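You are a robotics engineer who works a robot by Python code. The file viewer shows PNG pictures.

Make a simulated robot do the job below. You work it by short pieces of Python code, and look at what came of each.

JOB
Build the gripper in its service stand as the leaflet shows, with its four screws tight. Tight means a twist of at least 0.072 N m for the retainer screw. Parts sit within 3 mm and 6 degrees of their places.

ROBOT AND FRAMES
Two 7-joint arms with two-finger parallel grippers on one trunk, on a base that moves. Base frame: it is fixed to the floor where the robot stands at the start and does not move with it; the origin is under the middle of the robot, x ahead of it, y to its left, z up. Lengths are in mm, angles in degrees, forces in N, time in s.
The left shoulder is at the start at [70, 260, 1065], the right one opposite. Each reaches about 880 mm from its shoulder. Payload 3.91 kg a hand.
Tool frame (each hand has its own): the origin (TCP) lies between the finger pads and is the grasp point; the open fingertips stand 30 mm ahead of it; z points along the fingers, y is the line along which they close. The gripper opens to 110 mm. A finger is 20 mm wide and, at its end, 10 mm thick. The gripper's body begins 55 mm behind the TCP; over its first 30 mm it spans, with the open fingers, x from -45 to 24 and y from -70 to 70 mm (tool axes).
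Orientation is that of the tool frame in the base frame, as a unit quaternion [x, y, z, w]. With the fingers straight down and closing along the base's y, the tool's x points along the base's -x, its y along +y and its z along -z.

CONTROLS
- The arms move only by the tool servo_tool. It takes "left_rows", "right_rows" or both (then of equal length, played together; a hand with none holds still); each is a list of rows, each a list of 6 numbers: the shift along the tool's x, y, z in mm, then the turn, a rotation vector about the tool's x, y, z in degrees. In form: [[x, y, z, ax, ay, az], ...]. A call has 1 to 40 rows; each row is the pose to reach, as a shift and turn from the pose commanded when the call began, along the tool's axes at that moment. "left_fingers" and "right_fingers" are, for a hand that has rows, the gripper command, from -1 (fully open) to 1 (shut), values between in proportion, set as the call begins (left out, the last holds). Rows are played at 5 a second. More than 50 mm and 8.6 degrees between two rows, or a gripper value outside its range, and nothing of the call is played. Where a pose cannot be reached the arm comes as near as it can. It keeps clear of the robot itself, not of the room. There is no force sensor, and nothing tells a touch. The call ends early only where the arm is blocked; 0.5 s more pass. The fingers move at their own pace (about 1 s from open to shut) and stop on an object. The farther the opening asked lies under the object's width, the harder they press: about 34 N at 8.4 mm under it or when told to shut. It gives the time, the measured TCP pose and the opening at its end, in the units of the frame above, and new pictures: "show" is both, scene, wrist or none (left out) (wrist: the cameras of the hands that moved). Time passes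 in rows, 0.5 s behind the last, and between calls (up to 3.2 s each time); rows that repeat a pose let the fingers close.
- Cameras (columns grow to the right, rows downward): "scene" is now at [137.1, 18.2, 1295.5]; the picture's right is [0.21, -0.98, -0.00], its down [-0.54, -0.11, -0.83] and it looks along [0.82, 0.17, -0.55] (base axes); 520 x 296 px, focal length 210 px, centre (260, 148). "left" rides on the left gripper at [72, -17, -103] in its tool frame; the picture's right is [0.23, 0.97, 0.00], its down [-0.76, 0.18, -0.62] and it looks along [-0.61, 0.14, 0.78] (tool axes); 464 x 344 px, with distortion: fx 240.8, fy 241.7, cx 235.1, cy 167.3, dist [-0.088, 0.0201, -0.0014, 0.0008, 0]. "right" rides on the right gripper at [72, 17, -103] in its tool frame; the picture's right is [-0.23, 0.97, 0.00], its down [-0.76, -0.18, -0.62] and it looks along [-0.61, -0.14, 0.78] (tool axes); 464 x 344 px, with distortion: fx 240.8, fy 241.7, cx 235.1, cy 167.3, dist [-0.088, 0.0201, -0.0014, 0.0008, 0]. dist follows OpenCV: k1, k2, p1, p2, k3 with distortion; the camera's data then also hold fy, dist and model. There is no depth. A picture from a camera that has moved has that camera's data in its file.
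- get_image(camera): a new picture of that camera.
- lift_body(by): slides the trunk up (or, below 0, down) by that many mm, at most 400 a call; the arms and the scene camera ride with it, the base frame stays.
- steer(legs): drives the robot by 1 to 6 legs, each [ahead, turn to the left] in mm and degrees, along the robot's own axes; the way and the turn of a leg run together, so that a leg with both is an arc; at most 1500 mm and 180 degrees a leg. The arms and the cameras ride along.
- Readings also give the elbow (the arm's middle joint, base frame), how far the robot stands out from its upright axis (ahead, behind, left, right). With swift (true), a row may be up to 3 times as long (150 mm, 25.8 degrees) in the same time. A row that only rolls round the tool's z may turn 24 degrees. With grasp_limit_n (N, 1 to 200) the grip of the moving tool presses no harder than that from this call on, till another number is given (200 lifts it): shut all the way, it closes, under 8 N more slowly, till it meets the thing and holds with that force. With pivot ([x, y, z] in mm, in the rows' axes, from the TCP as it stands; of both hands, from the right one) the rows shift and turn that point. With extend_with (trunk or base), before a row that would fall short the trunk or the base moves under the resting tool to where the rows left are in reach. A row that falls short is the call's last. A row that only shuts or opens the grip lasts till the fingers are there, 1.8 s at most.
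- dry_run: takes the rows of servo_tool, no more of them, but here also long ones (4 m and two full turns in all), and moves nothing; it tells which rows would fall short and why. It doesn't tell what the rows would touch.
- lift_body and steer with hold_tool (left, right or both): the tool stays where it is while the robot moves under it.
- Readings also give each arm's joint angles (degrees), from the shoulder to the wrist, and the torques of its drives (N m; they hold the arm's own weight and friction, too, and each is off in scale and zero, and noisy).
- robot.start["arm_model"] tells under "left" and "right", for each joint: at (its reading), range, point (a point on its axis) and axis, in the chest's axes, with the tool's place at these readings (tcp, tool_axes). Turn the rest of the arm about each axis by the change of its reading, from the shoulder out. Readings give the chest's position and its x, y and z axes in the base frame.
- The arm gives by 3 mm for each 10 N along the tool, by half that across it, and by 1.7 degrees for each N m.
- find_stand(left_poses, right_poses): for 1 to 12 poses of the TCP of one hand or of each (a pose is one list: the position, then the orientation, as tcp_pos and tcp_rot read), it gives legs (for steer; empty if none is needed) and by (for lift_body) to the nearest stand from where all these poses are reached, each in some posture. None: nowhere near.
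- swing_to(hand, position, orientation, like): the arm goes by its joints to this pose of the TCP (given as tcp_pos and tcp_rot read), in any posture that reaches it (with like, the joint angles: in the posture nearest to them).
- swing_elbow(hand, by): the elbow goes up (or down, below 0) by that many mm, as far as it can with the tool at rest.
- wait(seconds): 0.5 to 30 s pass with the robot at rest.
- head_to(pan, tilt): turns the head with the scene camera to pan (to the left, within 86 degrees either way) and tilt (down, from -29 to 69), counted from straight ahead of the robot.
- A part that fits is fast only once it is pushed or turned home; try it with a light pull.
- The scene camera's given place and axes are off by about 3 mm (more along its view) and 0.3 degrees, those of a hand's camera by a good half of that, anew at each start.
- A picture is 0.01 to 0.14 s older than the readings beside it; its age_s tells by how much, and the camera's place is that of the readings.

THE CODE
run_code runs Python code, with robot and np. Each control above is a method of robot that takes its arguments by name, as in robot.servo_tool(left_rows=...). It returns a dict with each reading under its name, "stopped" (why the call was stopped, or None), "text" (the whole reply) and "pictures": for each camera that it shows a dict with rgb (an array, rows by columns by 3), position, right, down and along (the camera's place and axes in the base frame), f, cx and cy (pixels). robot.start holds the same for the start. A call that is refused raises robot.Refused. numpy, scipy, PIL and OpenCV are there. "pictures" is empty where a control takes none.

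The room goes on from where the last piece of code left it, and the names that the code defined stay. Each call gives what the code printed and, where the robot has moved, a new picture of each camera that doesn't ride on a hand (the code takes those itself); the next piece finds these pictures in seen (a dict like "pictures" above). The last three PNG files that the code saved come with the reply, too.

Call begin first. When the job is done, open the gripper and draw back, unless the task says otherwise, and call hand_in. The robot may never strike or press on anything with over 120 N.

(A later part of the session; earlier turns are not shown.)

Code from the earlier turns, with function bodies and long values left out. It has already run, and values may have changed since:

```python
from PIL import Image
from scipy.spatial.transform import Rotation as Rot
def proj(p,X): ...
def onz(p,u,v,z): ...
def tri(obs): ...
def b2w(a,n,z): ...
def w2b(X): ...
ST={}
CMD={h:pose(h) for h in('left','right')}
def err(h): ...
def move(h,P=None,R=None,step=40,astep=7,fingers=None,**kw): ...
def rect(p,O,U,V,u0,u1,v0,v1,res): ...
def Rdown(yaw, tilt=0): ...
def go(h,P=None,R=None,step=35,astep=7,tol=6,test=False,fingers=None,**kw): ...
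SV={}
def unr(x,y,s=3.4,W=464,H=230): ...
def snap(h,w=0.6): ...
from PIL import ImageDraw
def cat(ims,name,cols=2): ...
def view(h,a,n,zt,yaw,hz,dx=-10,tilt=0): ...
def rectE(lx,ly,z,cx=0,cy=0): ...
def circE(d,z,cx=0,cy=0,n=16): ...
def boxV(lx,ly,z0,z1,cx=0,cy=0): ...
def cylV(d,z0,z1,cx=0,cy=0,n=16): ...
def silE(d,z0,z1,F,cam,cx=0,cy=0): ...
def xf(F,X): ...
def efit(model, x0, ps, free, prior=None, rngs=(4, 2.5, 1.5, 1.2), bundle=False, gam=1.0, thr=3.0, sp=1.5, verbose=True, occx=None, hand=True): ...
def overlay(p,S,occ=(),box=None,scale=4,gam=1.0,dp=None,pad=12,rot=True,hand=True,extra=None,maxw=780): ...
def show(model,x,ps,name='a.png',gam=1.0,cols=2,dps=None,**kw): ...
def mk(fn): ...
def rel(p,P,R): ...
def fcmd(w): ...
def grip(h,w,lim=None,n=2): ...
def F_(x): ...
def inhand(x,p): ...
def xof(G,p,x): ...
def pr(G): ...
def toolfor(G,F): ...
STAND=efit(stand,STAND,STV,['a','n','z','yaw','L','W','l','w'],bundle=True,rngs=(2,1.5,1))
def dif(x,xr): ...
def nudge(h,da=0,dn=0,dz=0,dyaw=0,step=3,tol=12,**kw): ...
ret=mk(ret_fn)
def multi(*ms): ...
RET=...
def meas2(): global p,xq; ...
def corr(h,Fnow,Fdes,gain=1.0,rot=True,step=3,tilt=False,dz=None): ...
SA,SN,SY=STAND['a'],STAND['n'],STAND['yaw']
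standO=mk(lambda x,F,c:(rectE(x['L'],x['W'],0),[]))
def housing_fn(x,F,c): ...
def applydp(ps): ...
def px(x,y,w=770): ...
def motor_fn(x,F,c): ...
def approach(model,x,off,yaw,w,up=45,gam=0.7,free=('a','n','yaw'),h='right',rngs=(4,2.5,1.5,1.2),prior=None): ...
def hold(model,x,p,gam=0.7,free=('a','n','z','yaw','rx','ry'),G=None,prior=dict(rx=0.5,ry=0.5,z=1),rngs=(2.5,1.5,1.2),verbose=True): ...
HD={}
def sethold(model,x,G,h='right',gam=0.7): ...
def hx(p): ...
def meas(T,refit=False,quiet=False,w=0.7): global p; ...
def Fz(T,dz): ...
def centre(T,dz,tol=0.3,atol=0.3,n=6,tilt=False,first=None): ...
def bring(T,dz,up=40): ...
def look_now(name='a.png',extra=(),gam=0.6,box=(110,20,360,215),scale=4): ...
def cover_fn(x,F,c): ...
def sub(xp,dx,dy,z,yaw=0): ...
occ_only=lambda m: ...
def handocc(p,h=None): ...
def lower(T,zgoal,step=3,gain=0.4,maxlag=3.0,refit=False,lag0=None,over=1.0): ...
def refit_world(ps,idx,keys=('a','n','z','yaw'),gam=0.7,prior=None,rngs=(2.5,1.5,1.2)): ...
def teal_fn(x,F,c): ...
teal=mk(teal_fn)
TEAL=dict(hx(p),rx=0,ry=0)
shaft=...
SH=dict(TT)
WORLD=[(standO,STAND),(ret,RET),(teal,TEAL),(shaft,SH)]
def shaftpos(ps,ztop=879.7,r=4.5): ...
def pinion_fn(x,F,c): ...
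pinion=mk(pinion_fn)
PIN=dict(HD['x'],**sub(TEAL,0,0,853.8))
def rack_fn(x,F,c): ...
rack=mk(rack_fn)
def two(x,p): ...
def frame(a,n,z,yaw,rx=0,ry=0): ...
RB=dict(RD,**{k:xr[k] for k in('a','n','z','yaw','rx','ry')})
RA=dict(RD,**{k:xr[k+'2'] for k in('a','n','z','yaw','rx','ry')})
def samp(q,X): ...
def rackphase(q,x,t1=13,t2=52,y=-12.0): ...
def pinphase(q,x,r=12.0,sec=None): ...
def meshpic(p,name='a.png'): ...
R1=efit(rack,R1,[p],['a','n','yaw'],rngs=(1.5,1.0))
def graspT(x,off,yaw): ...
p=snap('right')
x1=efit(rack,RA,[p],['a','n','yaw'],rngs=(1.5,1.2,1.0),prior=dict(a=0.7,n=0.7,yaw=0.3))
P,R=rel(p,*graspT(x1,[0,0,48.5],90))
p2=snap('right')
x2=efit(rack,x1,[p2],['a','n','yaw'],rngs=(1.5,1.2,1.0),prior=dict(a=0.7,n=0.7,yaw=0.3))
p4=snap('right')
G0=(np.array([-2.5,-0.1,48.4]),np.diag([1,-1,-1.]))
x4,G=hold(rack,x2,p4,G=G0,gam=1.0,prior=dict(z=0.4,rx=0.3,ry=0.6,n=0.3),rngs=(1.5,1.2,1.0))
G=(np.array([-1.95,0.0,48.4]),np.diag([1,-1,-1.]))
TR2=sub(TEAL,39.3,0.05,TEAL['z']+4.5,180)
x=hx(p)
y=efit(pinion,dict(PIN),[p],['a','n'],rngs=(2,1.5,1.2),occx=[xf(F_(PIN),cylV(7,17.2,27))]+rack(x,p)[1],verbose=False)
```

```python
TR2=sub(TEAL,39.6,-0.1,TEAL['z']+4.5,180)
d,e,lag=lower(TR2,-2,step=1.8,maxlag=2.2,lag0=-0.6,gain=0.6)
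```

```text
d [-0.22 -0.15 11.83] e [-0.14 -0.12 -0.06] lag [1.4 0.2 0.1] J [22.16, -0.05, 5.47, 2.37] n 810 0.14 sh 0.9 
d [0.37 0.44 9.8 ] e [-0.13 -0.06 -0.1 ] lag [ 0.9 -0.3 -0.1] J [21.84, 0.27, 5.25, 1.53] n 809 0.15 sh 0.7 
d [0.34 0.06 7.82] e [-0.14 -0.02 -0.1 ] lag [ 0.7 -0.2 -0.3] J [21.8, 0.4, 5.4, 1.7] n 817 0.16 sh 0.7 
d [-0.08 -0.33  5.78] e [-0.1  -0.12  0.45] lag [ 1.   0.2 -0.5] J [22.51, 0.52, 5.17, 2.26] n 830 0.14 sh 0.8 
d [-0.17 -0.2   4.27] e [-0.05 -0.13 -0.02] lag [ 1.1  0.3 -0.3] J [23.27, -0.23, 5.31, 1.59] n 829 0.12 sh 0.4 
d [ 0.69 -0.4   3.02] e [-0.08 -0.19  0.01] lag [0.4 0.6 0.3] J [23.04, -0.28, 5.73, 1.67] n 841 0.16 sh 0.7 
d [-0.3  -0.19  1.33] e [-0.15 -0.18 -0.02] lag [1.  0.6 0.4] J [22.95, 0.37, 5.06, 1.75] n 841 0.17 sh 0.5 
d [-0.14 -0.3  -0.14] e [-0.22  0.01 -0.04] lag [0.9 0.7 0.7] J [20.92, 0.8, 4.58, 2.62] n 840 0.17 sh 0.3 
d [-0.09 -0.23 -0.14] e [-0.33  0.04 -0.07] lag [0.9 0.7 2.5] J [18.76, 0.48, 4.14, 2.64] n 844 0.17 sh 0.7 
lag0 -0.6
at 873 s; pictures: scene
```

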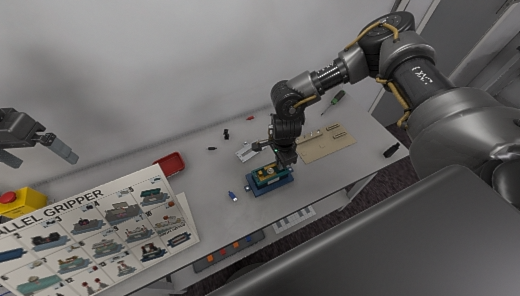

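```python
nudge('right',0.3,0,2); d,e,lag=meas(TR2)
R2=hx(p); R2.update(rx=0,ry=0,z=TR2['z'])
grip('right',26); nudge('right',dz=50,step=12); grip('right',100)
WORLD.append((occ_only(rack),R2))
V7=[view('right',SA,SN,862,180,62,dx=-22),view('right',SA,SN,862,20,62,dx=-22)]
refit_world(V7,2,gam=1.0)
for X in(R1,R2):
    X.update(efit(rack,X,V7,['a','n','yaw','z','rx'],rngs=(1.5,1.0),occx=teal(TEAL,V7[0])[1]+pinion(PIN,V7[0])[1])); print(dif(X,TEAL))
cat([overlay(q,*multi((teal,TEAL),(rack,R1),(rack,R2))({},q),scale=None,gam=0.8) for q in V7],'a.png')
RV2=[view('right',1134,670,806,25,75,dx=-15),view('right',1134,670,806,103,85,dx=-30),view('right',1134,680,806,190,75,dx=-10)]
y=efit(ret,RET,RV2,['a','n','yaw','H'],bundle=True); applydp(RV2); RET.update(y)
def orthoF(p,F,z,x0,x1,y0,y1,res=0.1,grid=5,gamma=1.0):
    im=rect(p,xf(F,[0,0,z]),F[1][:,0],F[1][:,1],x0,x1,y0,y1,res); im=Image.fromarray(np.clip(255*(im/255.)**gamma,0,255).astype(np.uint8)); d=ImageDraw.Draw(im)
    for a in np.arange(np.ceil(x0/grid)*grid,x1,grid):
        x=(a-x0)/res; d.text((x-6,2),'%d'%a,fill=(255,0,0))
        for n in np.arange(np.ceil(y0/grid)*grid,y1,grid): y=(y1-n)/res; d.ellipse([x-1,y-1,x+1,y+1],fill=(255,0,0))
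    for n in np.arange(np.ceil(y0/grid)*grid,y1,grid): d.text((2,(y1-n)/res-5),'%d'%n,fill=(255,0,0))
    return im
cat([orthoF(q,F_(RET),RET['H'],-25,25,20,62,0.1,gamma=1.5) for q in RV2],'b.png',3)
```

```text
d [ 0.07  0.31 -0.12] e [-0.24 -0.09 -0.02] lag [0.5 0.3 0.6] J [20.68, 0.11, 5.38, 2.79] n 843 0.15 sh 0.6 
n 1973 med px 0.13 a=1145.38±0.08 n=514.55±0.11 z=848.21±0.16 yaw=0.53±0.05
moved (array([-0.15, -0.08,  0.4 ]), array([0.  , 0.  , 0.05]))
n 325 med px 0.14 a=1105.88±0.09 n=513.75±0.16 yaw=0.74±0.20 z=851.93±0.21 rx=-0.50±0.48
(array([-39.51,  -0.43,   3.72]), array([-0.5 ,  0.  ,  0.21]))
n 339 med px 0.13 a=1185.35±0.07 n=514.29±0.13 yaw=-179.53±0.16 z=852.91±0.20 rx=0.20±0.38
(array([39.96, -0.62,  4.7 ]), array([  0.2 ,   0.  , 179.94]))
n 1453 med px 0.10 a=1134.32±0.28 n=664.83±0.27 yaw=13.50±0.06 H=5.42±0.27
at 897 s; pictures: scene, a.png, b.png
```

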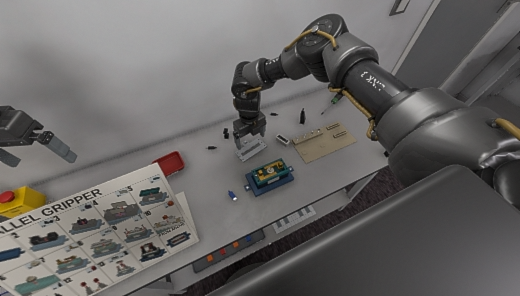

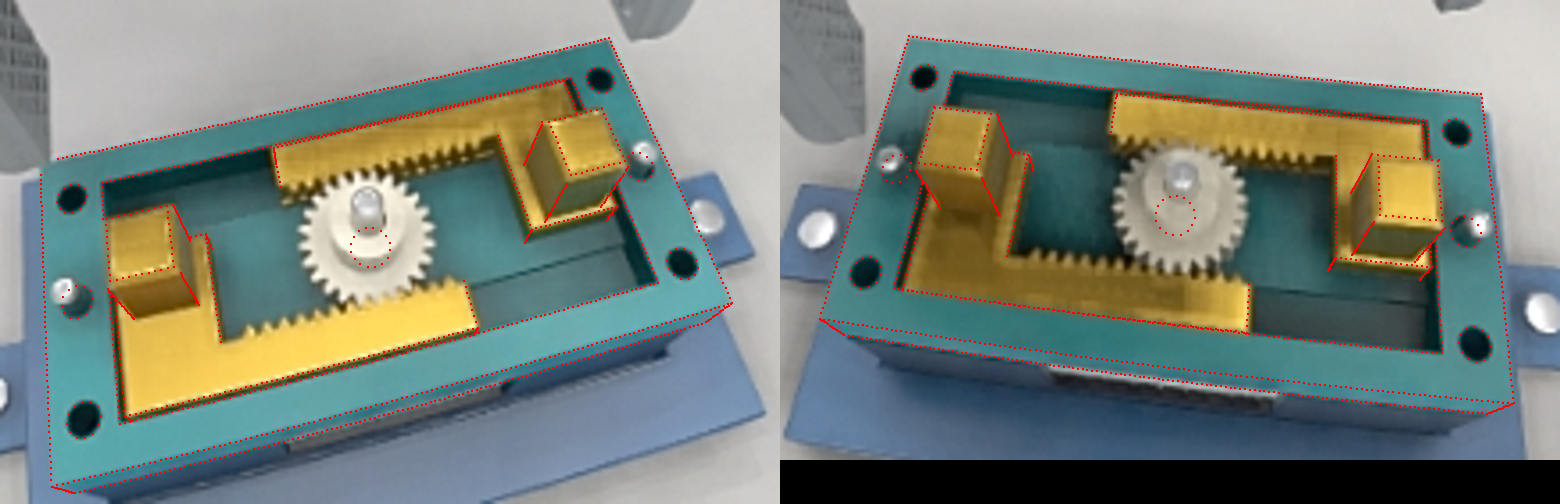

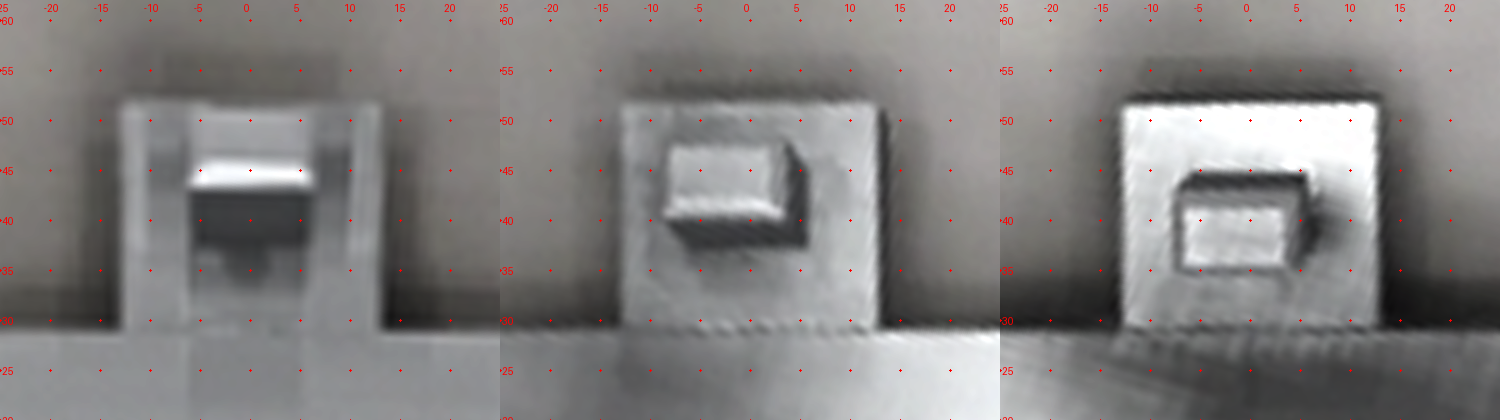

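```python
def ret_fn(x,F,c):
    H=x['H']; E=rectE(x['sl'],x['sw'],H)
    out=[(13,29),(62,29),(62,-29),(-62,-29),(-62,29),(-13,29),(-13,52),(13,52),(13,29)]
    E+=[((*out[i],H),(*out[i+1],H)) for i in range(8)]
    for s in(-1,1):
        for t in(-1,0,1): E+=circE(x['dh'],H,s*56,t*20,12)
    O=[boxV(124,21.4,0,H,cy=s*18.3) for s in(-1,1)]+[boxV(13.8,58,0,H,cx=s*55.1) for s in(-1,1)]+[boxV(26,24,0,H,cy=40),boxV(12.5,8.5,0,H+13,cy=41)]
    return E,O
ret=mk(ret_fn); RET.update(z=799.7,H=5.7,rx=0,ry=0)
x2,p2=approach(ret,RET,[26,0,30.9],90,74,gam=1.3,up=35)
print(err('right'),ST['right_joint torques'])
print(grip('right',0)); p3=snap('right'); x3,G=hold(ret,x2,p3,gam=1.3)
nudge('right',dz=15,step=5); nudge('right',dz=100,step=20); p4=snap('right'); x4,G=hold(ret,x3,p4,G=G,gam=1.3,prior=dict(rx=1,ry=2,z=2))
show(ret,x4,[p4],gam=1,pad=10)
```

```text
n 424 med px 0.13 a=1133.58±0.06 n=665.90±0.05 yaw=13.52±0.08
n 368 med px 0.13 a=1133.76±0.09 n=665.31±0.06 yaw=13.56±0.10 z=799.96±0.22
tool in part [24.95  0.14 31.1 ] want [26, 0, 30.9]
(array([-0.05,  0.97,  1.28]), array([ 0.47, -0.11, -0.04])) [27.4, 0.88, 3.8, -0.31, -0.03, 0.0, -0.02]
57.3
n 316 med px 0.13 a=1135.04±0.13 n=664.86±0.08 z=799.98±0.31 yaw=13.78±0.11 rx=0.02±0.37 ry=-0.11±0.30
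in hand (array([-24.69,   0.1 ,  30.86]), array([ 0.16, -0.1 , -0.25])) 57.3
n 303 med px 0.20 a=1135.11±0.17 n=665.93±0.10 z=916.68±0.44 yaw=13.67±0.13 rx=-0.12±0.56 ry=0.11±0.53
in hand (array([-24.81,   0.08,  30.64]), array([ 0.04, -0.38, -0.22])) 57.3
at 909 s; pictures: scene, a.png
```

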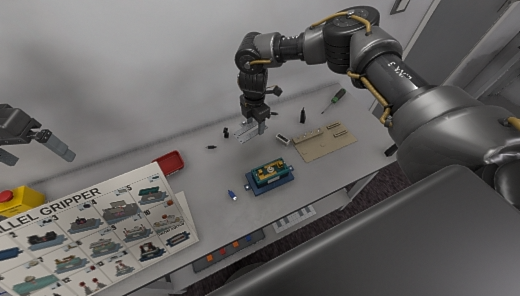

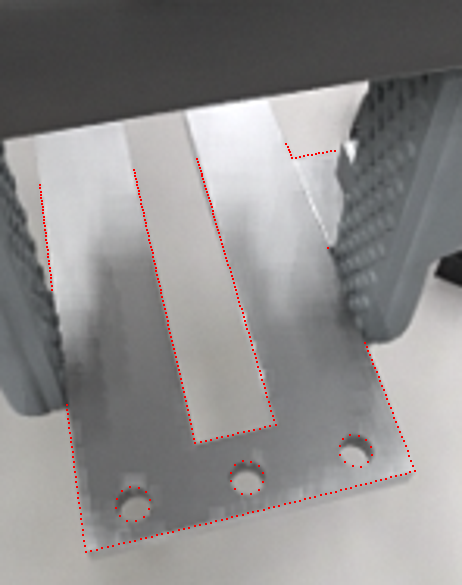

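```python
sethold(ret,x4,G,gam=1.2)
SH.update(sub(TEAL,0,0,TEAL['z']))
WORLD=[(standO,STAND),(teal,TEAL),(shaft,SH),(occ_only(pinion),PIN),(occ_only(rack),R1),(occ_only(rack),R2)]
TRT=sub(TEAL,0,0,TEAL['z']+15)
bring(TRT,25,up=28); meas(TRT,True)
y,G=hold(ret,HD['x'],p,1.2,G=HD['G'],prior=dict(z=0.3,rx=0.3,ry=0.4),rngs=(2,1.5,1.2)); HD['G']=G
centre(TRT,25,atol=0.3,tilt=True,n=4)
look_now(box=(130,0,340,190),scale=4.5,gam=0.9)
```

```text
d [ 1.98  0.58 51.79] e [-0.11  0.29  0.19] lag [ 2.1  0.7 -1.3] J [21.74, 0.93, 5.45, 0.8] n 279 0.31 sh 0.4 
d [-1.37  0.48 30.76] e [ 0.34  0.04 -0.3 ] lag [0.8 0.9 0.4] J [22.87, 0.45, 5.89, 1.57] n 299 0.26 sh 0.5  refit [-1.4   0.47 30.46] [ 0.25 -0.19 -0.34]
n 309 med px 0.13 a=1143.97±0.12 n=515.00±0.07 z=893.88±0.23 yaw=0.19±0.10 rx=0.30±0.27 ry=-0.03±0.29
in hand (array([-24.85,   0.09,  30.73]), array([ 0.  , -0.3 , -0.17])) 57.3
d [-1.4   0.51 30.73] e [ 0.3  -0.04 -0.35] lag [0.8 0.9 0.5] J [21.81, 0.55, 6.08, 1.88] n 302 0.25 sh 0.5 
d [ 0.4  -0.19 24.64] e [-0.01 -0.54  0.19] lag [0.9 0.8 0.4] J [22.14, 0.29, 5.76, 2.27] n 296 0.23 sh 0.5 
d [-0.04 -1.06 24.18] e [-0.2   0.06  0.1 ] lag [ 0.9 -0.  -0.5] J [22.02, 0.71, 5.28, 2.05] n 293 0.22 sh 0.4 
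d [ 0.61  0.17 24.97] e [-0.24  0.04  0.14] lag [ 1.5  0.6 -0.3] J [21.78, 0.57, 5.75, 2.22] n 298 0.21 sh 0.2 
d [-0.55  0.1  25.89] e [ 0.24 -0.16 -0.33] lag [0.7 0.3 0.7] J [22.34, 0.52, 5.83, 2.08] n 295 0.24 sh 0.3
at 918 s; pictures: scene, a.png
```

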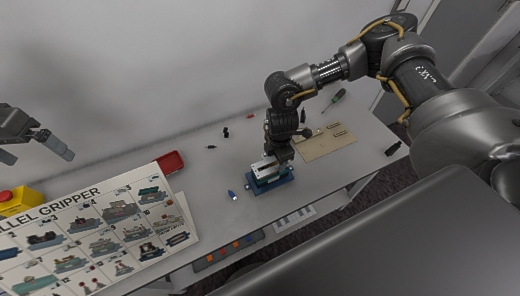

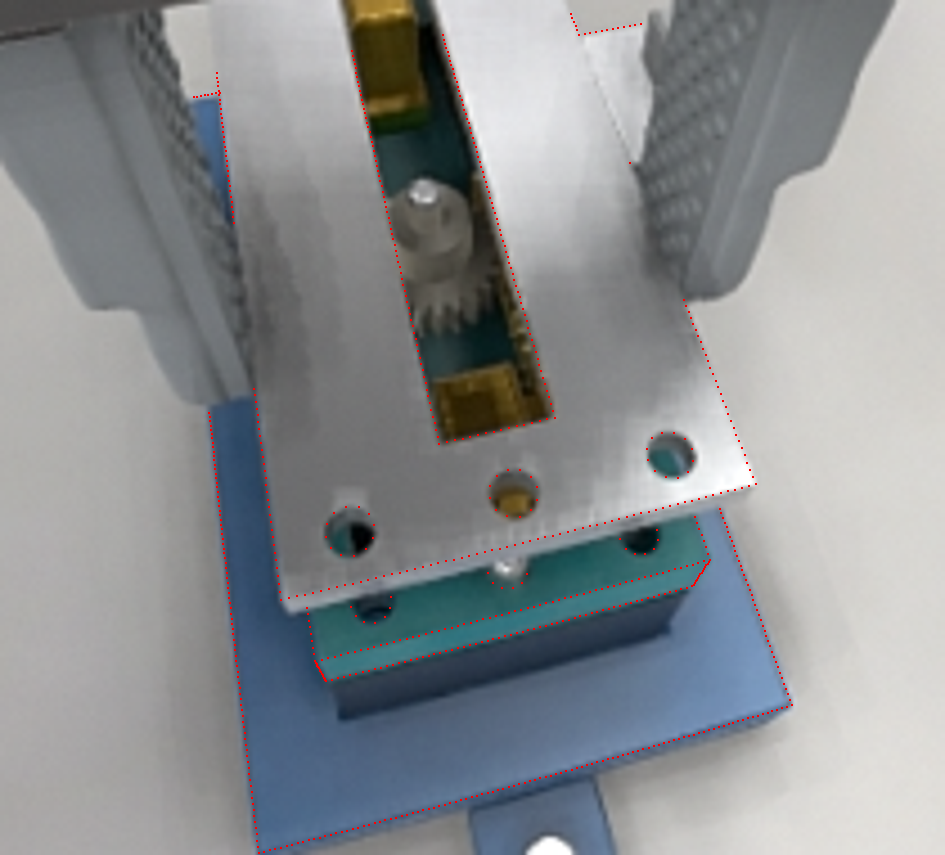

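```python
TRT=sub(TEAL,0,-0.1,TEAL['z']+15)
d,e,lag=lower(TRT,10,step=3,maxlag=2.0,lag0=0.2)
if d[2]<11: d,e,lag=lower(TRT,-2,step=2,maxlag=2.2,lag0=0.2,gain=0.5)
look_now(box=(130,0,340,190),scale=4,gam=0.9)
```

```text
d [-0.94 -0.14 21.77] e [ 0.23 -0.18 -0.37] lag [ 0.1 -0.  -0.4] J [22.4, 1.32, 5.66, 2.18] n 296 0.21 sh 0.2 
d [-0.49  0.37 18.75] e [ 0.27 -0.25  0.16] lag [ 0.1  0.6 -0.4] J [22.73, 0.25, 5.78, 2.4] n 293 0.25 sh 0.3 
d [ 0.41 -0.22 16.05] e [ 0.15 -0.28  0.17] lag [ 0.8  0.2 -0.1] J [22.15, 0.64, 6.17, 1.93] n 293 0.23 sh 0.3 
d [ 0.65  0.48 14.02] e [ 0.16 -0.26  0.11] lag [1.2 0.9 0.9] J [22.05, -0.12, 5.7, 2.3] n 282 0.20 sh 0.3 
d [ 0.53  0.19 11.1 ] e [ 0.17 -0.25  0.14] lag [1.3 0.8 1. ] J [21.19, -0.27, 5.61, 2.64] n 287 0.16 sh 0.2 
d [-0.32 -0.8   8.83] e [ 0.19 -0.24  0.11] lag [ 0.7 -0.1  0.1] J [21.45, 0.92, 4.98, 2.57] n 301 0.24 sh 1.1 
lag0 0.2
d [-0.21 -0.18  9.82] e [ 0.38  0.22 -0.19] lag [ 0.9 -0.1  2.9] J [19.7, 0.69, 4.55, 1.66] n 289 0.23 sh 0.7 
lag0 0.2
at 928 s; pictures: scene, a.png
```

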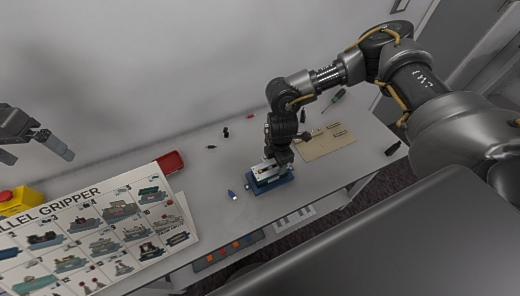

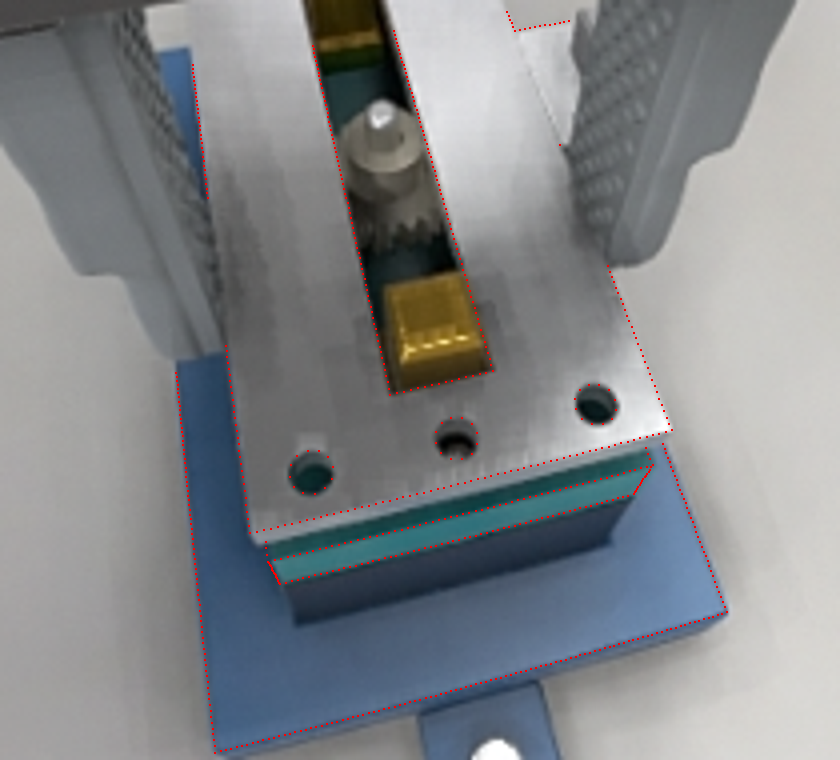

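```python
TRT=sub(TEAL,0,0.35,TEAL['z']+15)
nudge('right',0,0.3,3); d,e,lag=meas(TRT,True)
if abs(d[1])>0.3: d,e,lag=centre(TRT,9.8,tol=0.35,atol=0.4,n=3,first=(d,e,lag))
d,e,lag=lower(TRT,5,step=1.5,maxlag=2.0,lag0=0.2,gain=0.5,refit=True)
```

```text
d [-0.12  0.28 10.25] e [ 0.2   0.09 -0.15] lag [0.9 0.6 0.4] J [22.37, 0.98, 6.03, 2.35] n 283 0.21 sh 1.0  refit [-0.07  0.28 10.11] [ 0.12 -0.09 -0.14]
d [-0.1   0.4   8.87] e [ 0.15  0.02 -0.18] lag [0.8 0.8 0.5] J [22.5, 0.5, 5.6, 2.31] n 283 0.19 sh 0.4  refit [-0.03  0.4   8.77] [ 0.09 -0.16 -0.18]
d [ 0.39 -0.02  5.46] e [ 0.13  0.03 -0.17] lag [ 1.3  0.6 -1.4] J [22.54, 0.44, 5.51, 2.43] n 295 0.13 sh 0.4  refit [ 0.46 -0.03  5.32] [ 0.06 -0.16 -0.17]
d [-0.05 -0.01  5.64] e [ 0.18  0.03 -0.18] lag [ 1.   0.5 -0. ] J [22.76, 0.4, 5.91, 2.54] n 292 0.20 sh 0.2  refit [ 0.01 -0.01  5.53] [ 0.09 -0.15 -0.17]
d [-0.2  -0.44  4.29] e [ 0.21 -0.03  0.23] lag [ 0.8  0.2 -0.1] J [21.25, -0.46, 5.34, 3.63] n 295 0.17 sh 0.4  refit [-0.13 -0.43  4.22] [ 0.12 -0.2   0.25]
lag0 0.2
at 935 s; pictures: scene
```

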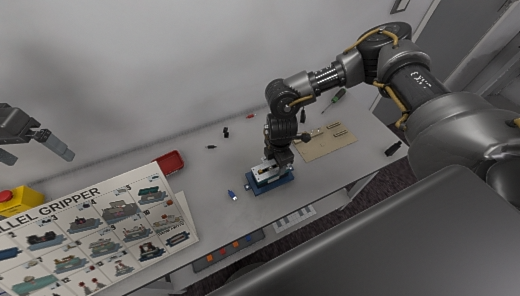

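```python
TRT=sub(TEAL,0,0.0,TEAL['z']+15)
d,e,lag=lower(TRT,-2,step=2,maxlag=3,lag0=0.2,gain=0.5,refit=True)
if d[2]<1.2:
    nudge('right',dz=2.5); grip('right',74); RET=dict(hx(p),rx=0,ry=0); nudge('right',dz=55,step=12); grip('right',100)
    WORLD=[(standO,STAND),(ret,RET),(occ_only(teal),TEAL),(shaft,SH),(occ_only(pinion),PIN),(occ_only(rack),R1),(occ_only(rack),R2)]
    V8=[view('right',SA,SN,868,180,62,dx=-18),view('right',SA,SN,868,90,70,dx=-35),view('right',SA,SN,868,20,62,dx=-18)]
    refit_world(V8,1,keys=('a','n','z','yaw','rx','ry'),gam=1.1); print(dif(RET,TEAL))
    cat([overlay(q,*multi(*WORLD)({},q),scale=None,gam=0.9) for q in V8[::2]],'a.png')
```

```text
d [ 0.27 -0.    2.43] e [0.19 0.03 0.27] lag [ 1.2  0.4 -0. ] J [22.08, 0.26, 5.69, 2.24] n 297 0.28 sh 0.7  refit [ 0.35 -0.01  2.34] [ 0.08 -0.17  0.27]
d [ 0.08 -0.32  0.31] e [ 0.13 -0.12 -0.18] lag [ 1.1 -0.1 -0.1] J [21.97, 0.5, 5.41, 2.78] n 329 0.18 sh 0.5  refit [ 0.1  -0.35  0.05] [ 0.04 -0.28 -0.18]
d [0.05 0.18 1.05] e [ 0.1   0.   -0.16] lag [1.2 0.3 2.6] J [21.3, 0.58, 5.1, 2.42] n 327 0.15 sh 0.5  refit [0.09 0.17 0.87] [-0.06 -0.14 -0.15]
d [0.06 0.25 1.05] e [-0.08  0.01 -0.16] lag [1.2 0.5 4.6] J [18.25, 0.16, 4.22, 1.91] n 327 0.15 sh 0.6  refit [0.12 0.25 0.92] [-0.24 -0.16 -0.17]
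lag0 0.2
n 1991 med px 0.12 a=1145.40±0.09 n=514.37±0.07 z=862.77±0.18 yaw=0.53±0.05 rx=-0.24±0.18 ry=-0.14±0.14
moved (array([-0.05, -0.43, -1.49]), array([-0.24, -0.14,  0.16]))
(array([ 0.01, -0.18, 14.55]), array([-0.24, -0.14, -0.  ]))
at 955 s; pictures: scene, a.png
```

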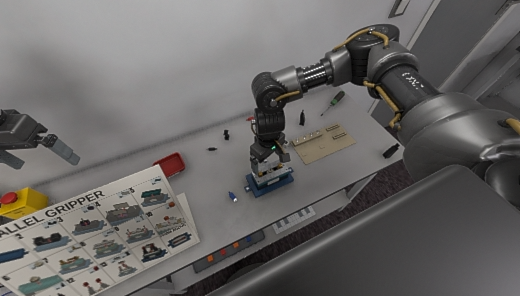

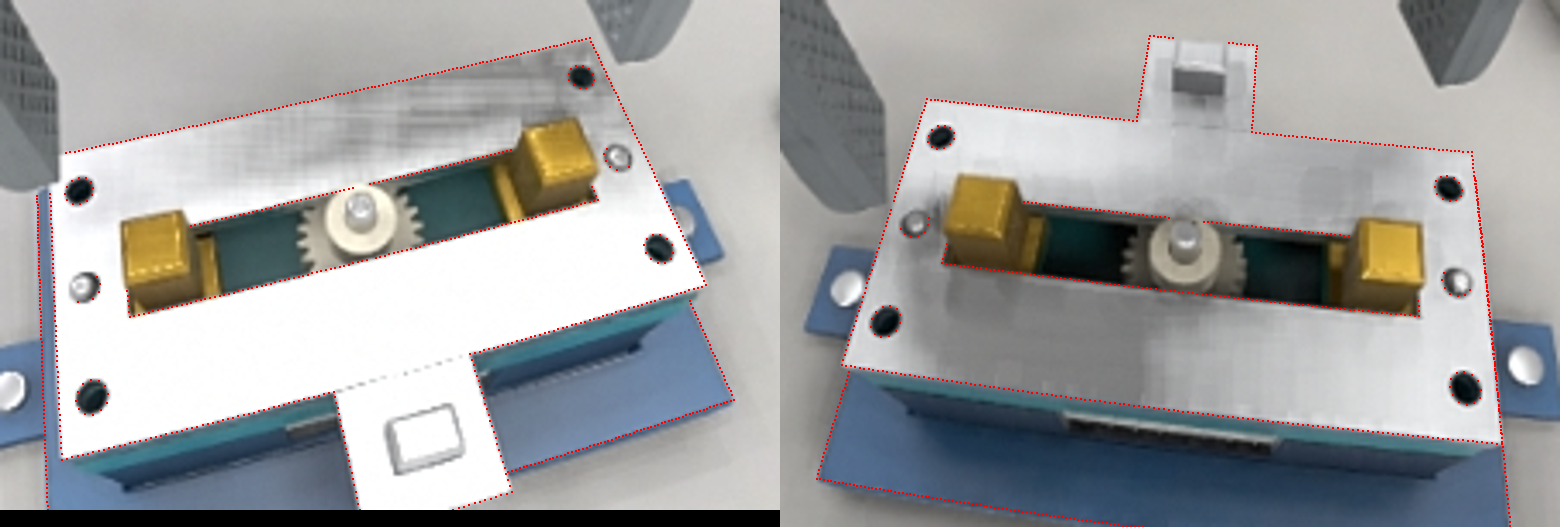

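```python
RET.update(rx=0,ry=0)
print([np.round(w2b(onz(SV['tray'],*unr(*q),830)),1) for q in[(332,512),(453,488),(572,463),(688,437)]])
go('right',b2w(1300,580,960),Rdown(45))
SC=[view('right',1385,625,825,20,55,dx=0),view('right',1385,625,825,180,55,dx=0),view('right',1385,625,825,90,60,dx=-15),view('right',1385,625,825,15,65,dx=10,tilt=-20)]
def crop(p,X,r=40,scale=6,gam=1.0,rx=None,rot=True):
    u=proj(p,X)[0]; rx=rx or r; x0,y0=int(u[0]-rx),int(u[1]-r)
    im=Image.fromarray((255*(p['rgb']/255.)**gam).astype(np.uint8)).crop((x0,y0,x0+2*rx,y0+2*r)).resize((int(2*rx*scale),int(2*r*scale)),Image.BICUBIC)
    return im.rotate(180) if rot else im
cat([crop(q,b2w(1385,625,822),36,7,rx=105) for q in(SC[0],SC[3])],'a.png',1)
```

```text
[array([1327.4,  619.7,  830. ]), array([1362.9,  619.7,  830. ]), array([1398.2,  619.9,  830. ]), array([1433.4,  620.4,  830. ])]
at 971 s; pictures: scene, a.png
```

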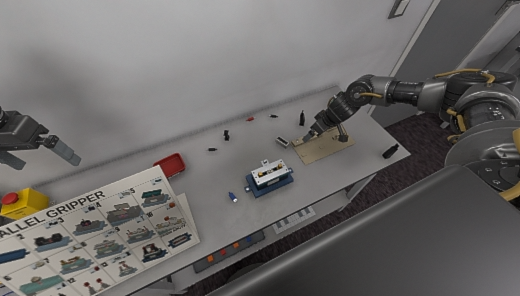

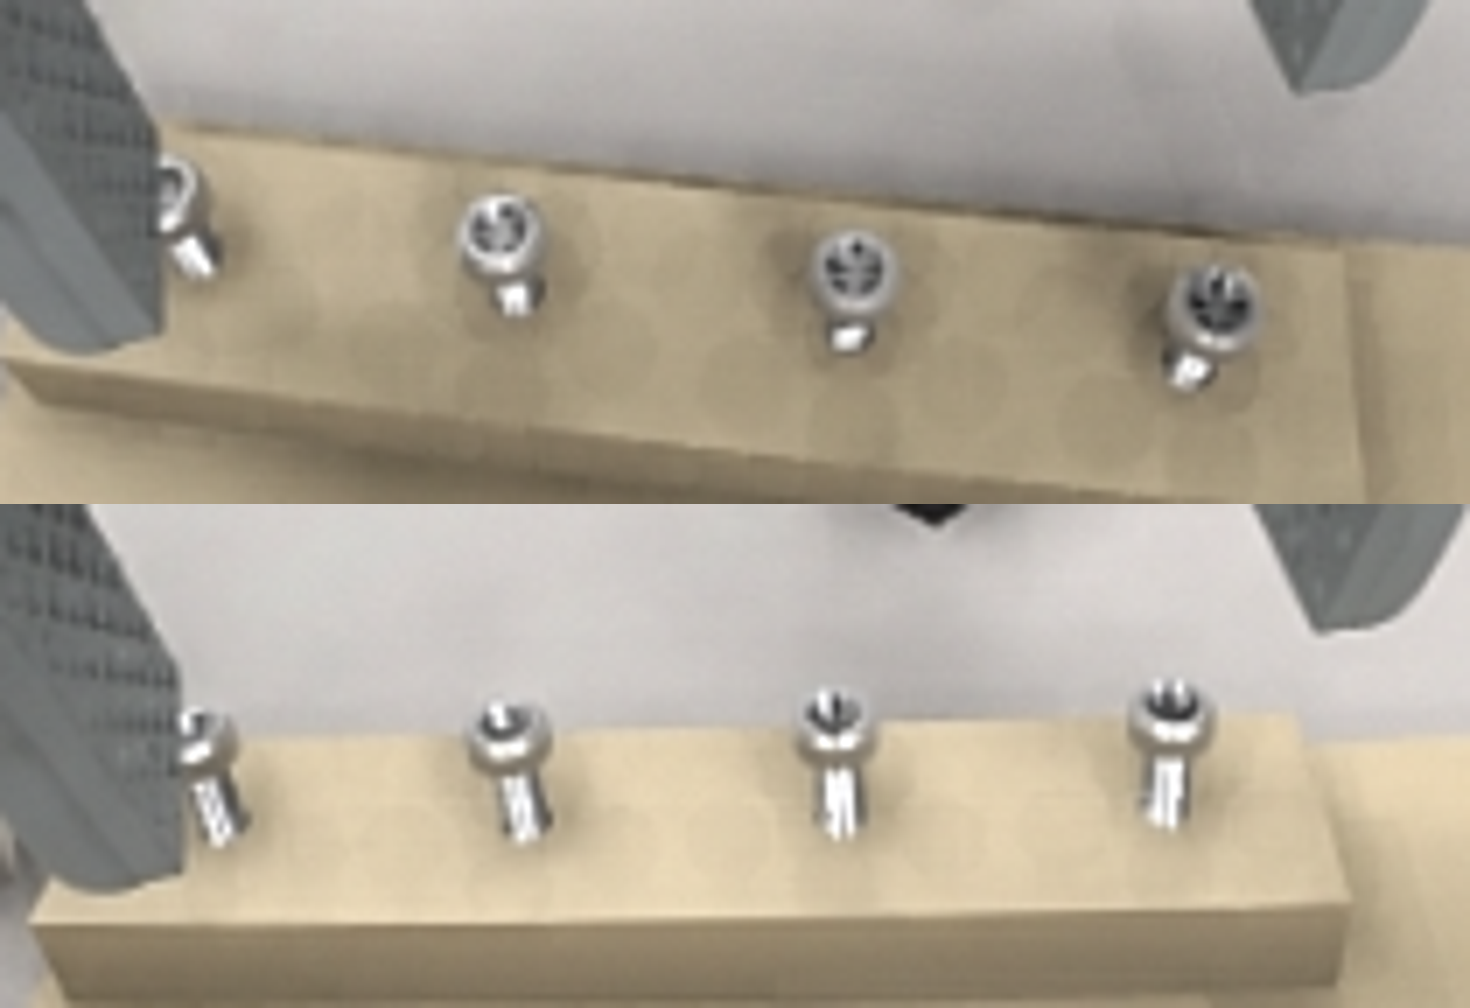

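```python
X,e=tri([(SC[0],*(np.array(proj(SC[0],b2w(1385,625,822))[0]).astype(int)+[105-853/7-0.5,36-267/7-0.5])),(SC[3],*(np.array(proj(SC[3],b2w(1385,625,822))[0]).astype(int)+[105-833/7-0.5,36-(711-504)/7-0.5]))]); print(w2b(X),e)
zt=X[2]
def screw_fn(x,F,c):
    # origin: centre of the head's top
    E=silE(x['D'],-x['hh']+0.8,-1.2,F,c)+silE(x['d'],-x['ls'],-x['hh']-0.5,F,c)
    cc=F[1].T@(c-F[0]); a0=np.arctan2(cc[1],cc[0]); 
    def arc(r,z,a1,a2,n=8):
        t=np.linspace(a1,a2,n+1)+a0; P=np.c_[r*np.cos(t),r*np.sin(t),np.full(n+1,z)]; return [(P[i],P[i+1]) for i in range(n)]
    E+=arc(x['D']/2-x['ch'],-x['ch'],np.pi*0.6,np.pi*1.4)+arc(x['D']/2,-x['hh'],-np.pi*0.4,np.pi*0.4)
    return E,[cylV(x['D']-1.0,-x['hh']+0.3,-0.5)]
screw=mk(screw_fn)
SD=dict(D=8.5,d=5,hh=4.5,ch=0.5,ls=18,rx=0,ry=0,yaw=0)
SCR=[]
for a in(1329.5,1364.5,1399.5,1434.5):
    y=efit(screw,dict(SD,a=w2b(X)[0]+a-1399.5,n=w2b(X)[1]+(a-1399.5)*0.008,z=zt),SC,['a','n','z','D','d','hh'],rngs=(2,1.5,1.0),prior=dict(D=0.5,d=0.5,hh=1)); SCR.append(y)
cat([overlay(q,*screw(SCR[k],q),scale=11,pad=7) for k in(1,2) for q in SC],'a.png',4)
```

```text
[1397.66  618.67  833.92] [0.3, 0.3]
n 76 med px 0.28 a=1328.09±0.23 n=618.77±0.20 z=832.89±0.63 D=8.27±0.38 d=4.78±0.30 hh=3.93±0.71
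n 101 med px 0.43 a=1362.98±0.18 n=618.94±0.18 z=832.81±0.48 D=8.51±0.32 d=4.85±0.33 hh=4.30±0.71
n 93 med px 0.32 a=1397.78±0.14 n=618.84±0.19 z=832.37±0.43 D=8.26±0.29 d=4.75±0.32 hh=3.95±0.69
n 88 med px 0.25 a=1432.67±0.16 n=619.46±0.18 z=832.69±0.50 D=8.20±0.29 d=4.83±0.33 hh=4.08±0.66
at 971 s; pictures: a.png
```

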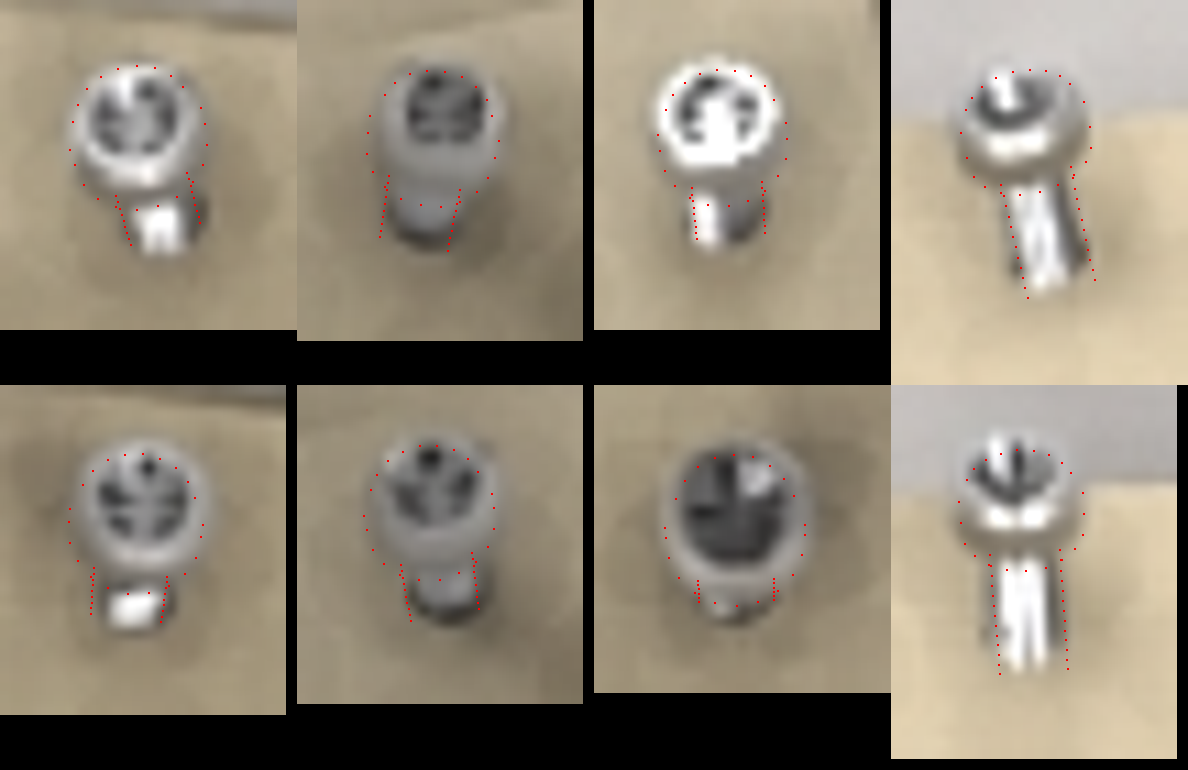

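```python
for s_ in SCR: s_.update(D=8.4,d=4.8,hh=4.8,z=833.4,ls=17)
def pickscrew(k):
    global x3,G,p3,p4
    x=SCR[k]; P,R=graspT(x,[0,0,23.5],180)
    go('right',P+[0,0,45],R,fingers=fcmd(20)); go('right',P+[0,0,14],R,step=10); p=snap('right')
    x1=efit(screw,x,[p],['a','n'],rngs=(2.5,1.5,1.0))
    P,R=rel(p,*graspT(x1,[0,0,23.5],180)); go('right',P,R,step=5); p2=snap('right')
    x2=efit(screw,x1,[p2],['a','n'],rngs=(2.5,1.5,1.0)); g=inhand(x2,p2)[0]; print('before grip',g)
    if abs(g[1])>0.6 or abs(g[0])>2.5:
        P,R=CMD['right']; move('right',P+R@np.array([g[0],g[1],0])*0.8,step=3); p2=snap('right'); x2=efit(screw,x2,[p2],['a','n'],rngs=(2.5,1.5,1.0)); print('before grip',inhand(x2,p2)[0])
    print('width',grip('right',0,20)); p3=snap('right'); x3,G=hold(screw,x2,p3,gam=1.0,free=('a','n'),rngs=(1.5,1.0))
    nudge('right',dz=16,step=3); nudge('right',dz=70,step=15); p4=snap('right')
    return p2
go('right',b2w(1330,600,920),Rdown(90))
p2=pickscrew(0)
cat([crop(q,xf(q['T'],[0,0,30]),28,9) for q in(p2,p3,p4)],'a.png',3)
```

```text
n 22 med px 0.13 a=1327.82±0.28 n=618.93±0.32
n 23 med px 0.47 a=1327.22±0.26 n=618.87±0.35
before grip [ 0.42  0.68 23.1 ]
n 21 med px 0.40 a=1327.12±0.28 n=618.80±0.35
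before grip [ 0.32  0.44 23.09]
width 8.4
n 15 med px 0.21 a=1327.20±0.30 n=618.90±0.28
in hand (array([ 0.57, -0.21, 23.28]), array([-0.05,  0.45, 90.22])) 8.4
at 988 s; pictures: scene, a.png
```

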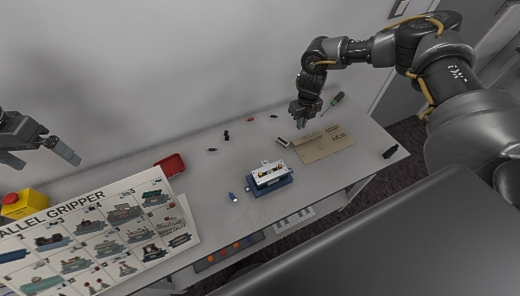

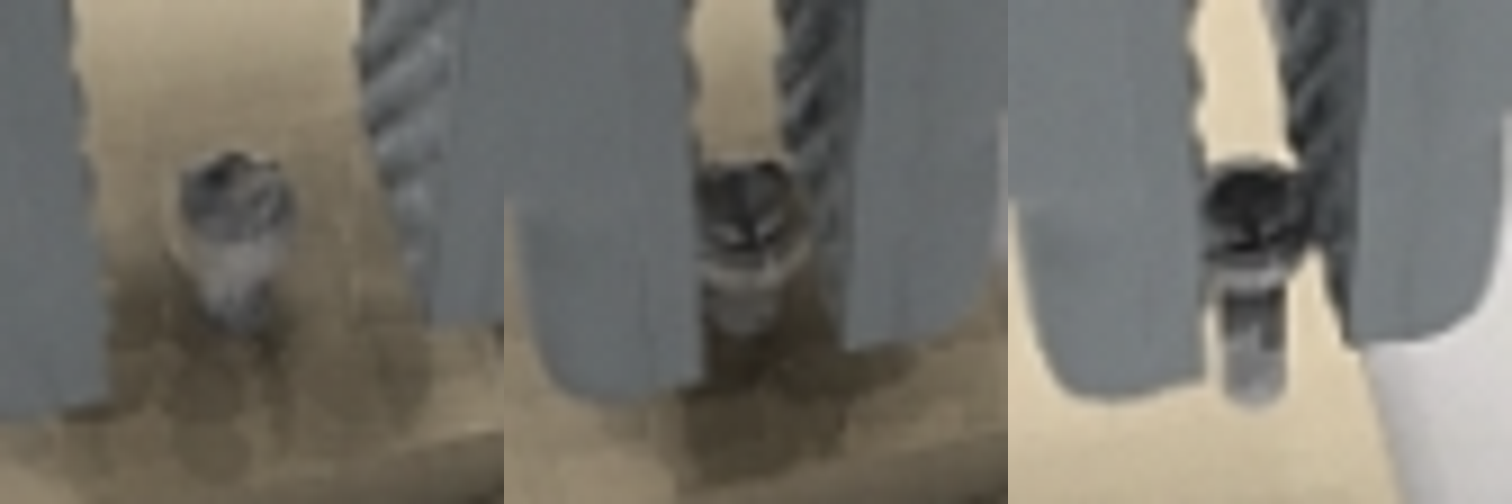

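```python
def screwT_fn(x,F,c):
    # origin: centre of the tip
    L=x['L']; cc=F[1].T@(c-F[0]); a0=np.arctan2(cc[1],cc[0])
    def arc(r,z,a1,a2,n=8):
        t=np.linspace(a1,a2,n+1)+a0; P=np.c_[r*np.cos(t),r*np.sin(t),np.full(n+1,z)]; return [(P[i],P[i+1]) for i in range(n)]
    E=silE(x['d'],1.5,L-x['hh']-0.5,F,c)+arc(x['d']/2-0.3,0.4,-np.pi*0.4,np.pi*0.4)+arc(x['D']/2-0.5,L-0.5,np.pi*0.7,np.pi*1.3,5)
    return E,[cylV(x['D'],L-x['hh'],L-0.8),cylV(x['d']-1.2,0.5,L-2)]
screwT=mk(screwT_fn)
def screwhand(p4,G,L=None):
    x=xof((np.array([G[0][0],-0.1,G[0][2]+(L or 30)]),np.diag([1,-1,-1.])),p4,dict(D=8.4,d=4.8,hh=4.8,L=L or 30))
    top=x['z']+x['L']
    if L is None:
        m=lambda y,p:screwT(dict(y,z=top-y['L']),p)
        x=efit(m,x,[p4],['a','n','L','d'],rngs=(3,2,1.2,1.0)); x['z']=top-x['L']
    x=efit(screwT,x,[p4],['a','n','rx','ry'],rngs=(2,1.2,1.0),prior=dict(rx=1.5,ry=1.5,a=1,n=1)); G=inhand(x,p4); print(pr(G)); return x,G
xs4,Gs=screwhand(p4,G)
cat([overlay(p4,*screwT(xs4,p4),scale=12,pad=10)],'a.png')
```

```text
n 27 med px 0.11 a=1326.13±0.18 n=619.20±0.44 L=28.21±1.27 d=4.82±0.35
n 25 med px 0.14 a=1326.16±0.25 n=619.21±0.30 rx=0.21±1.08 ry=0.05±1.03
(array([ 0.63, -0.31, 51.49]), array([-0.15, -0.09,  0.  ]))
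at 988 s; pictures: a.png
```

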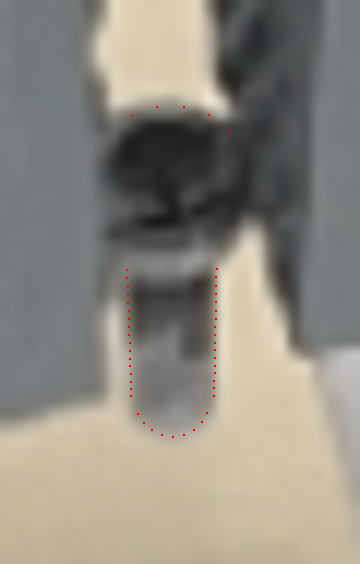

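```python
xs4,Gs=screwhand(p4,G,29.0)
def holeT(sx,sy): return sub(RET,56*sx,20*sy,RET['z']+RET['H'],90)
def placescrew_start(sx,sy):
    global TS
    sethold(screwT,xs4,Gs,gam=1.0); TS=holeT(sx,sy)
    P,R=toolfor((Gs[0],np.diag([1,-1,-1.])),Fz(TS,2.5))
    go('right',P+[0,0,35],R); meas(TS)
    corr('right',F_(hx(p)),Fz(TS,6),1.0,step=10,rot=False)
    return centre(TS,2.5,tol=0.35,atol=3,n=5)
placescrew_start(1,1)
look_now(box=(200,70,280,160),scale=9,gam=1.0)
```

```text
n 27 med px 0.10 a=1326.12±0.25 n=618.98±0.34 rx=0.26±1.02 ry=0.28±1.04
(array([ 0.4 , -0.34, 52.28]), array([-0.1 , -0.32,  0.  ]))
d [-0.3   0.43 37.13] e [0.2  0.11 0.12] lag [-0.2 -0.5 -0.4] J [21.44, 0.83, 5.38, 1.45] n 548 0.12 sh 0.3 
d [ 0.36 -0.94  6.88] e [0.14 0.18 0.19] lag [ 0.7 -0.1  0.5] J [21.86, 1.22, 5.48, 2.01] n 538 0.15 sh 0.5 
d [0.13 0.43 2.19] e [ 0.11  0.15 -0.3 ] lag [0.3 0.  0.2] J [21.75, 1.2, 5.8, 2.51] n 549 0.18 sh 0.8 
d [-0.03 -0.67  3.09] e [0.2  0.1  0.21] lag [ 1.2 -0.1  0.9] J [21.39, 0.09, 6.3, 2.43] n 552 0.15 sh 0.9 
d [0.46 0.39 1.75] e [0.19 0.21 0.18] lag [ 0.5  0.5 -0. ] J [21.86, 1.16, 5.65, 2.25] n 547 0.16 sh 0.4 
d [-0.53 -0.28  2.83] e [ 0.2   0.22 -0.35] lag [ 1.  -0.2  0.5] J [21.39, 0.21, 6.3, 2.63] n 544 0.16 sh 0.4 
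d [-0.44 -0.06  2.47] e [0.17 0.23 0.16] lag [ 0.9 -0.4  0.4] J [21.76, 1.49, 5.69, 1.35] n 558 0.16 sh 0.4
at 998 s; pictures: scene, a.png
```

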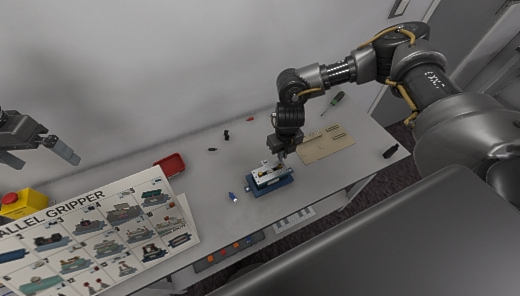

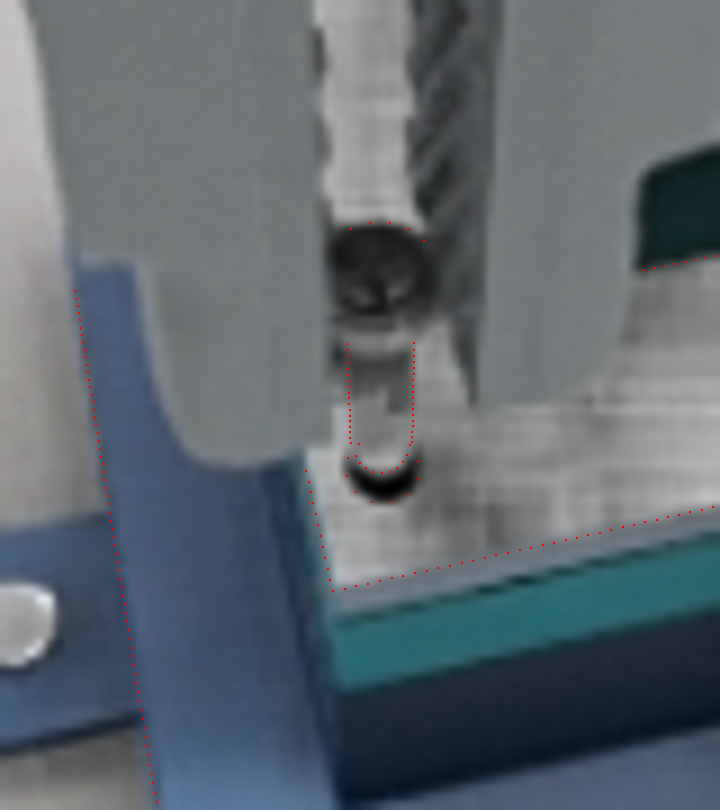

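```python
d,e,lag=lower(TS,-4,step=1.8,maxlag=1.8,lag0=0.4,gain=0.5); pa=p
if d[2]<-3: d,e,lag=lower(TS,-21.5,step=3,maxlag=1.8,lag0=0.4,gain=0.4)
cat([crop(q,xf(q['T'],[0,0,30]),28,9) for q in(p4,pa,p)],'a.png',3)
```

```text
d [-0.21 -0.04  0.31] e [0.16 0.28 0.17] lag [ 0.9 -0.4  0. ] J [22.06, 1.42, 5.47, 1.75] n 545 0.17 sh 0.3 
d [ 0.24 -0.14 -1.04] e [ 0.16  0.23 -0.34] lag [ 1.  -0.1  0.5] J [21.75, 0.55, 5.72, 2.45] n 546 0.16 sh 0.8 
d [-0.03  0.18 -2.8 ] e [0.2  0.29 0.2 ] lag [ 0.8 -0.2  0.5] J [21.52, 0.98, 5.27, 2.34] n 548 0.16 sh 0.6 
d [ 0.15  0.41 -4.64] e [0.16 0.28 0.22] lag [ 0.5 -0.   0.2] J [22.67, 1.27, 5.51, 2.18] n 549 0.16 sh 0.7 
lag0 0.4
d [ 0.36  0.44 -8.43] e [ 0.2   0.3  -0.33] lag [ 0.3  0.3 -0.6] J [22.22, 1.41, 5.71, 2.08] n 541 0.17 sh 0.4 
d [  0.22  -0.45 -10.67] e [ 0.19  0.24 -0.34] lag [1.  0.2 0.1] J [22.2, 0.92, 5.5, 2.05] n 552 0.16 sh 0.9 
d [ -0.06  -0.71 -13.79] e [0.15 0.3  0.21] lag [1.4 0.1 0. ] J [22.16, 0.82, 4.93, 2.08] n 551 0.19 sh 0.7 
d [ -0.39  -0.09 -16.79] e [0.14 0.25 0.19] lag [ 1.1 -0.3  0. ] J [22.57, 1.14, 5.21, 1.78] n 557 0.19 sh 0.9 
d [  0.13   0.09 -20.31] e [0.19 0.25 0.22] lag [ 1.   0.  -0.5] J [21.28, 1.07, 5.06, 1.41] n 542 0.19 sh 0.9 
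d [  0.27  -0.01 -20.29] e [ 0.22  0.27 -0.19] lag [1.1 0.3 1. ] J [20.73, 1.19, 4.94, 1.37] n 541 0.16 sh 0.8 
d [  0.28  -0.01 -20.32] e [ 0.21  0.27 -0.19] lag [1.  0.4 2.5] J [19.72, 0.66, 4.48, 1.64] n 541 0.17 sh 0.8 
lag0 0.4
at 1013 s; pictures: scene, a.png
```

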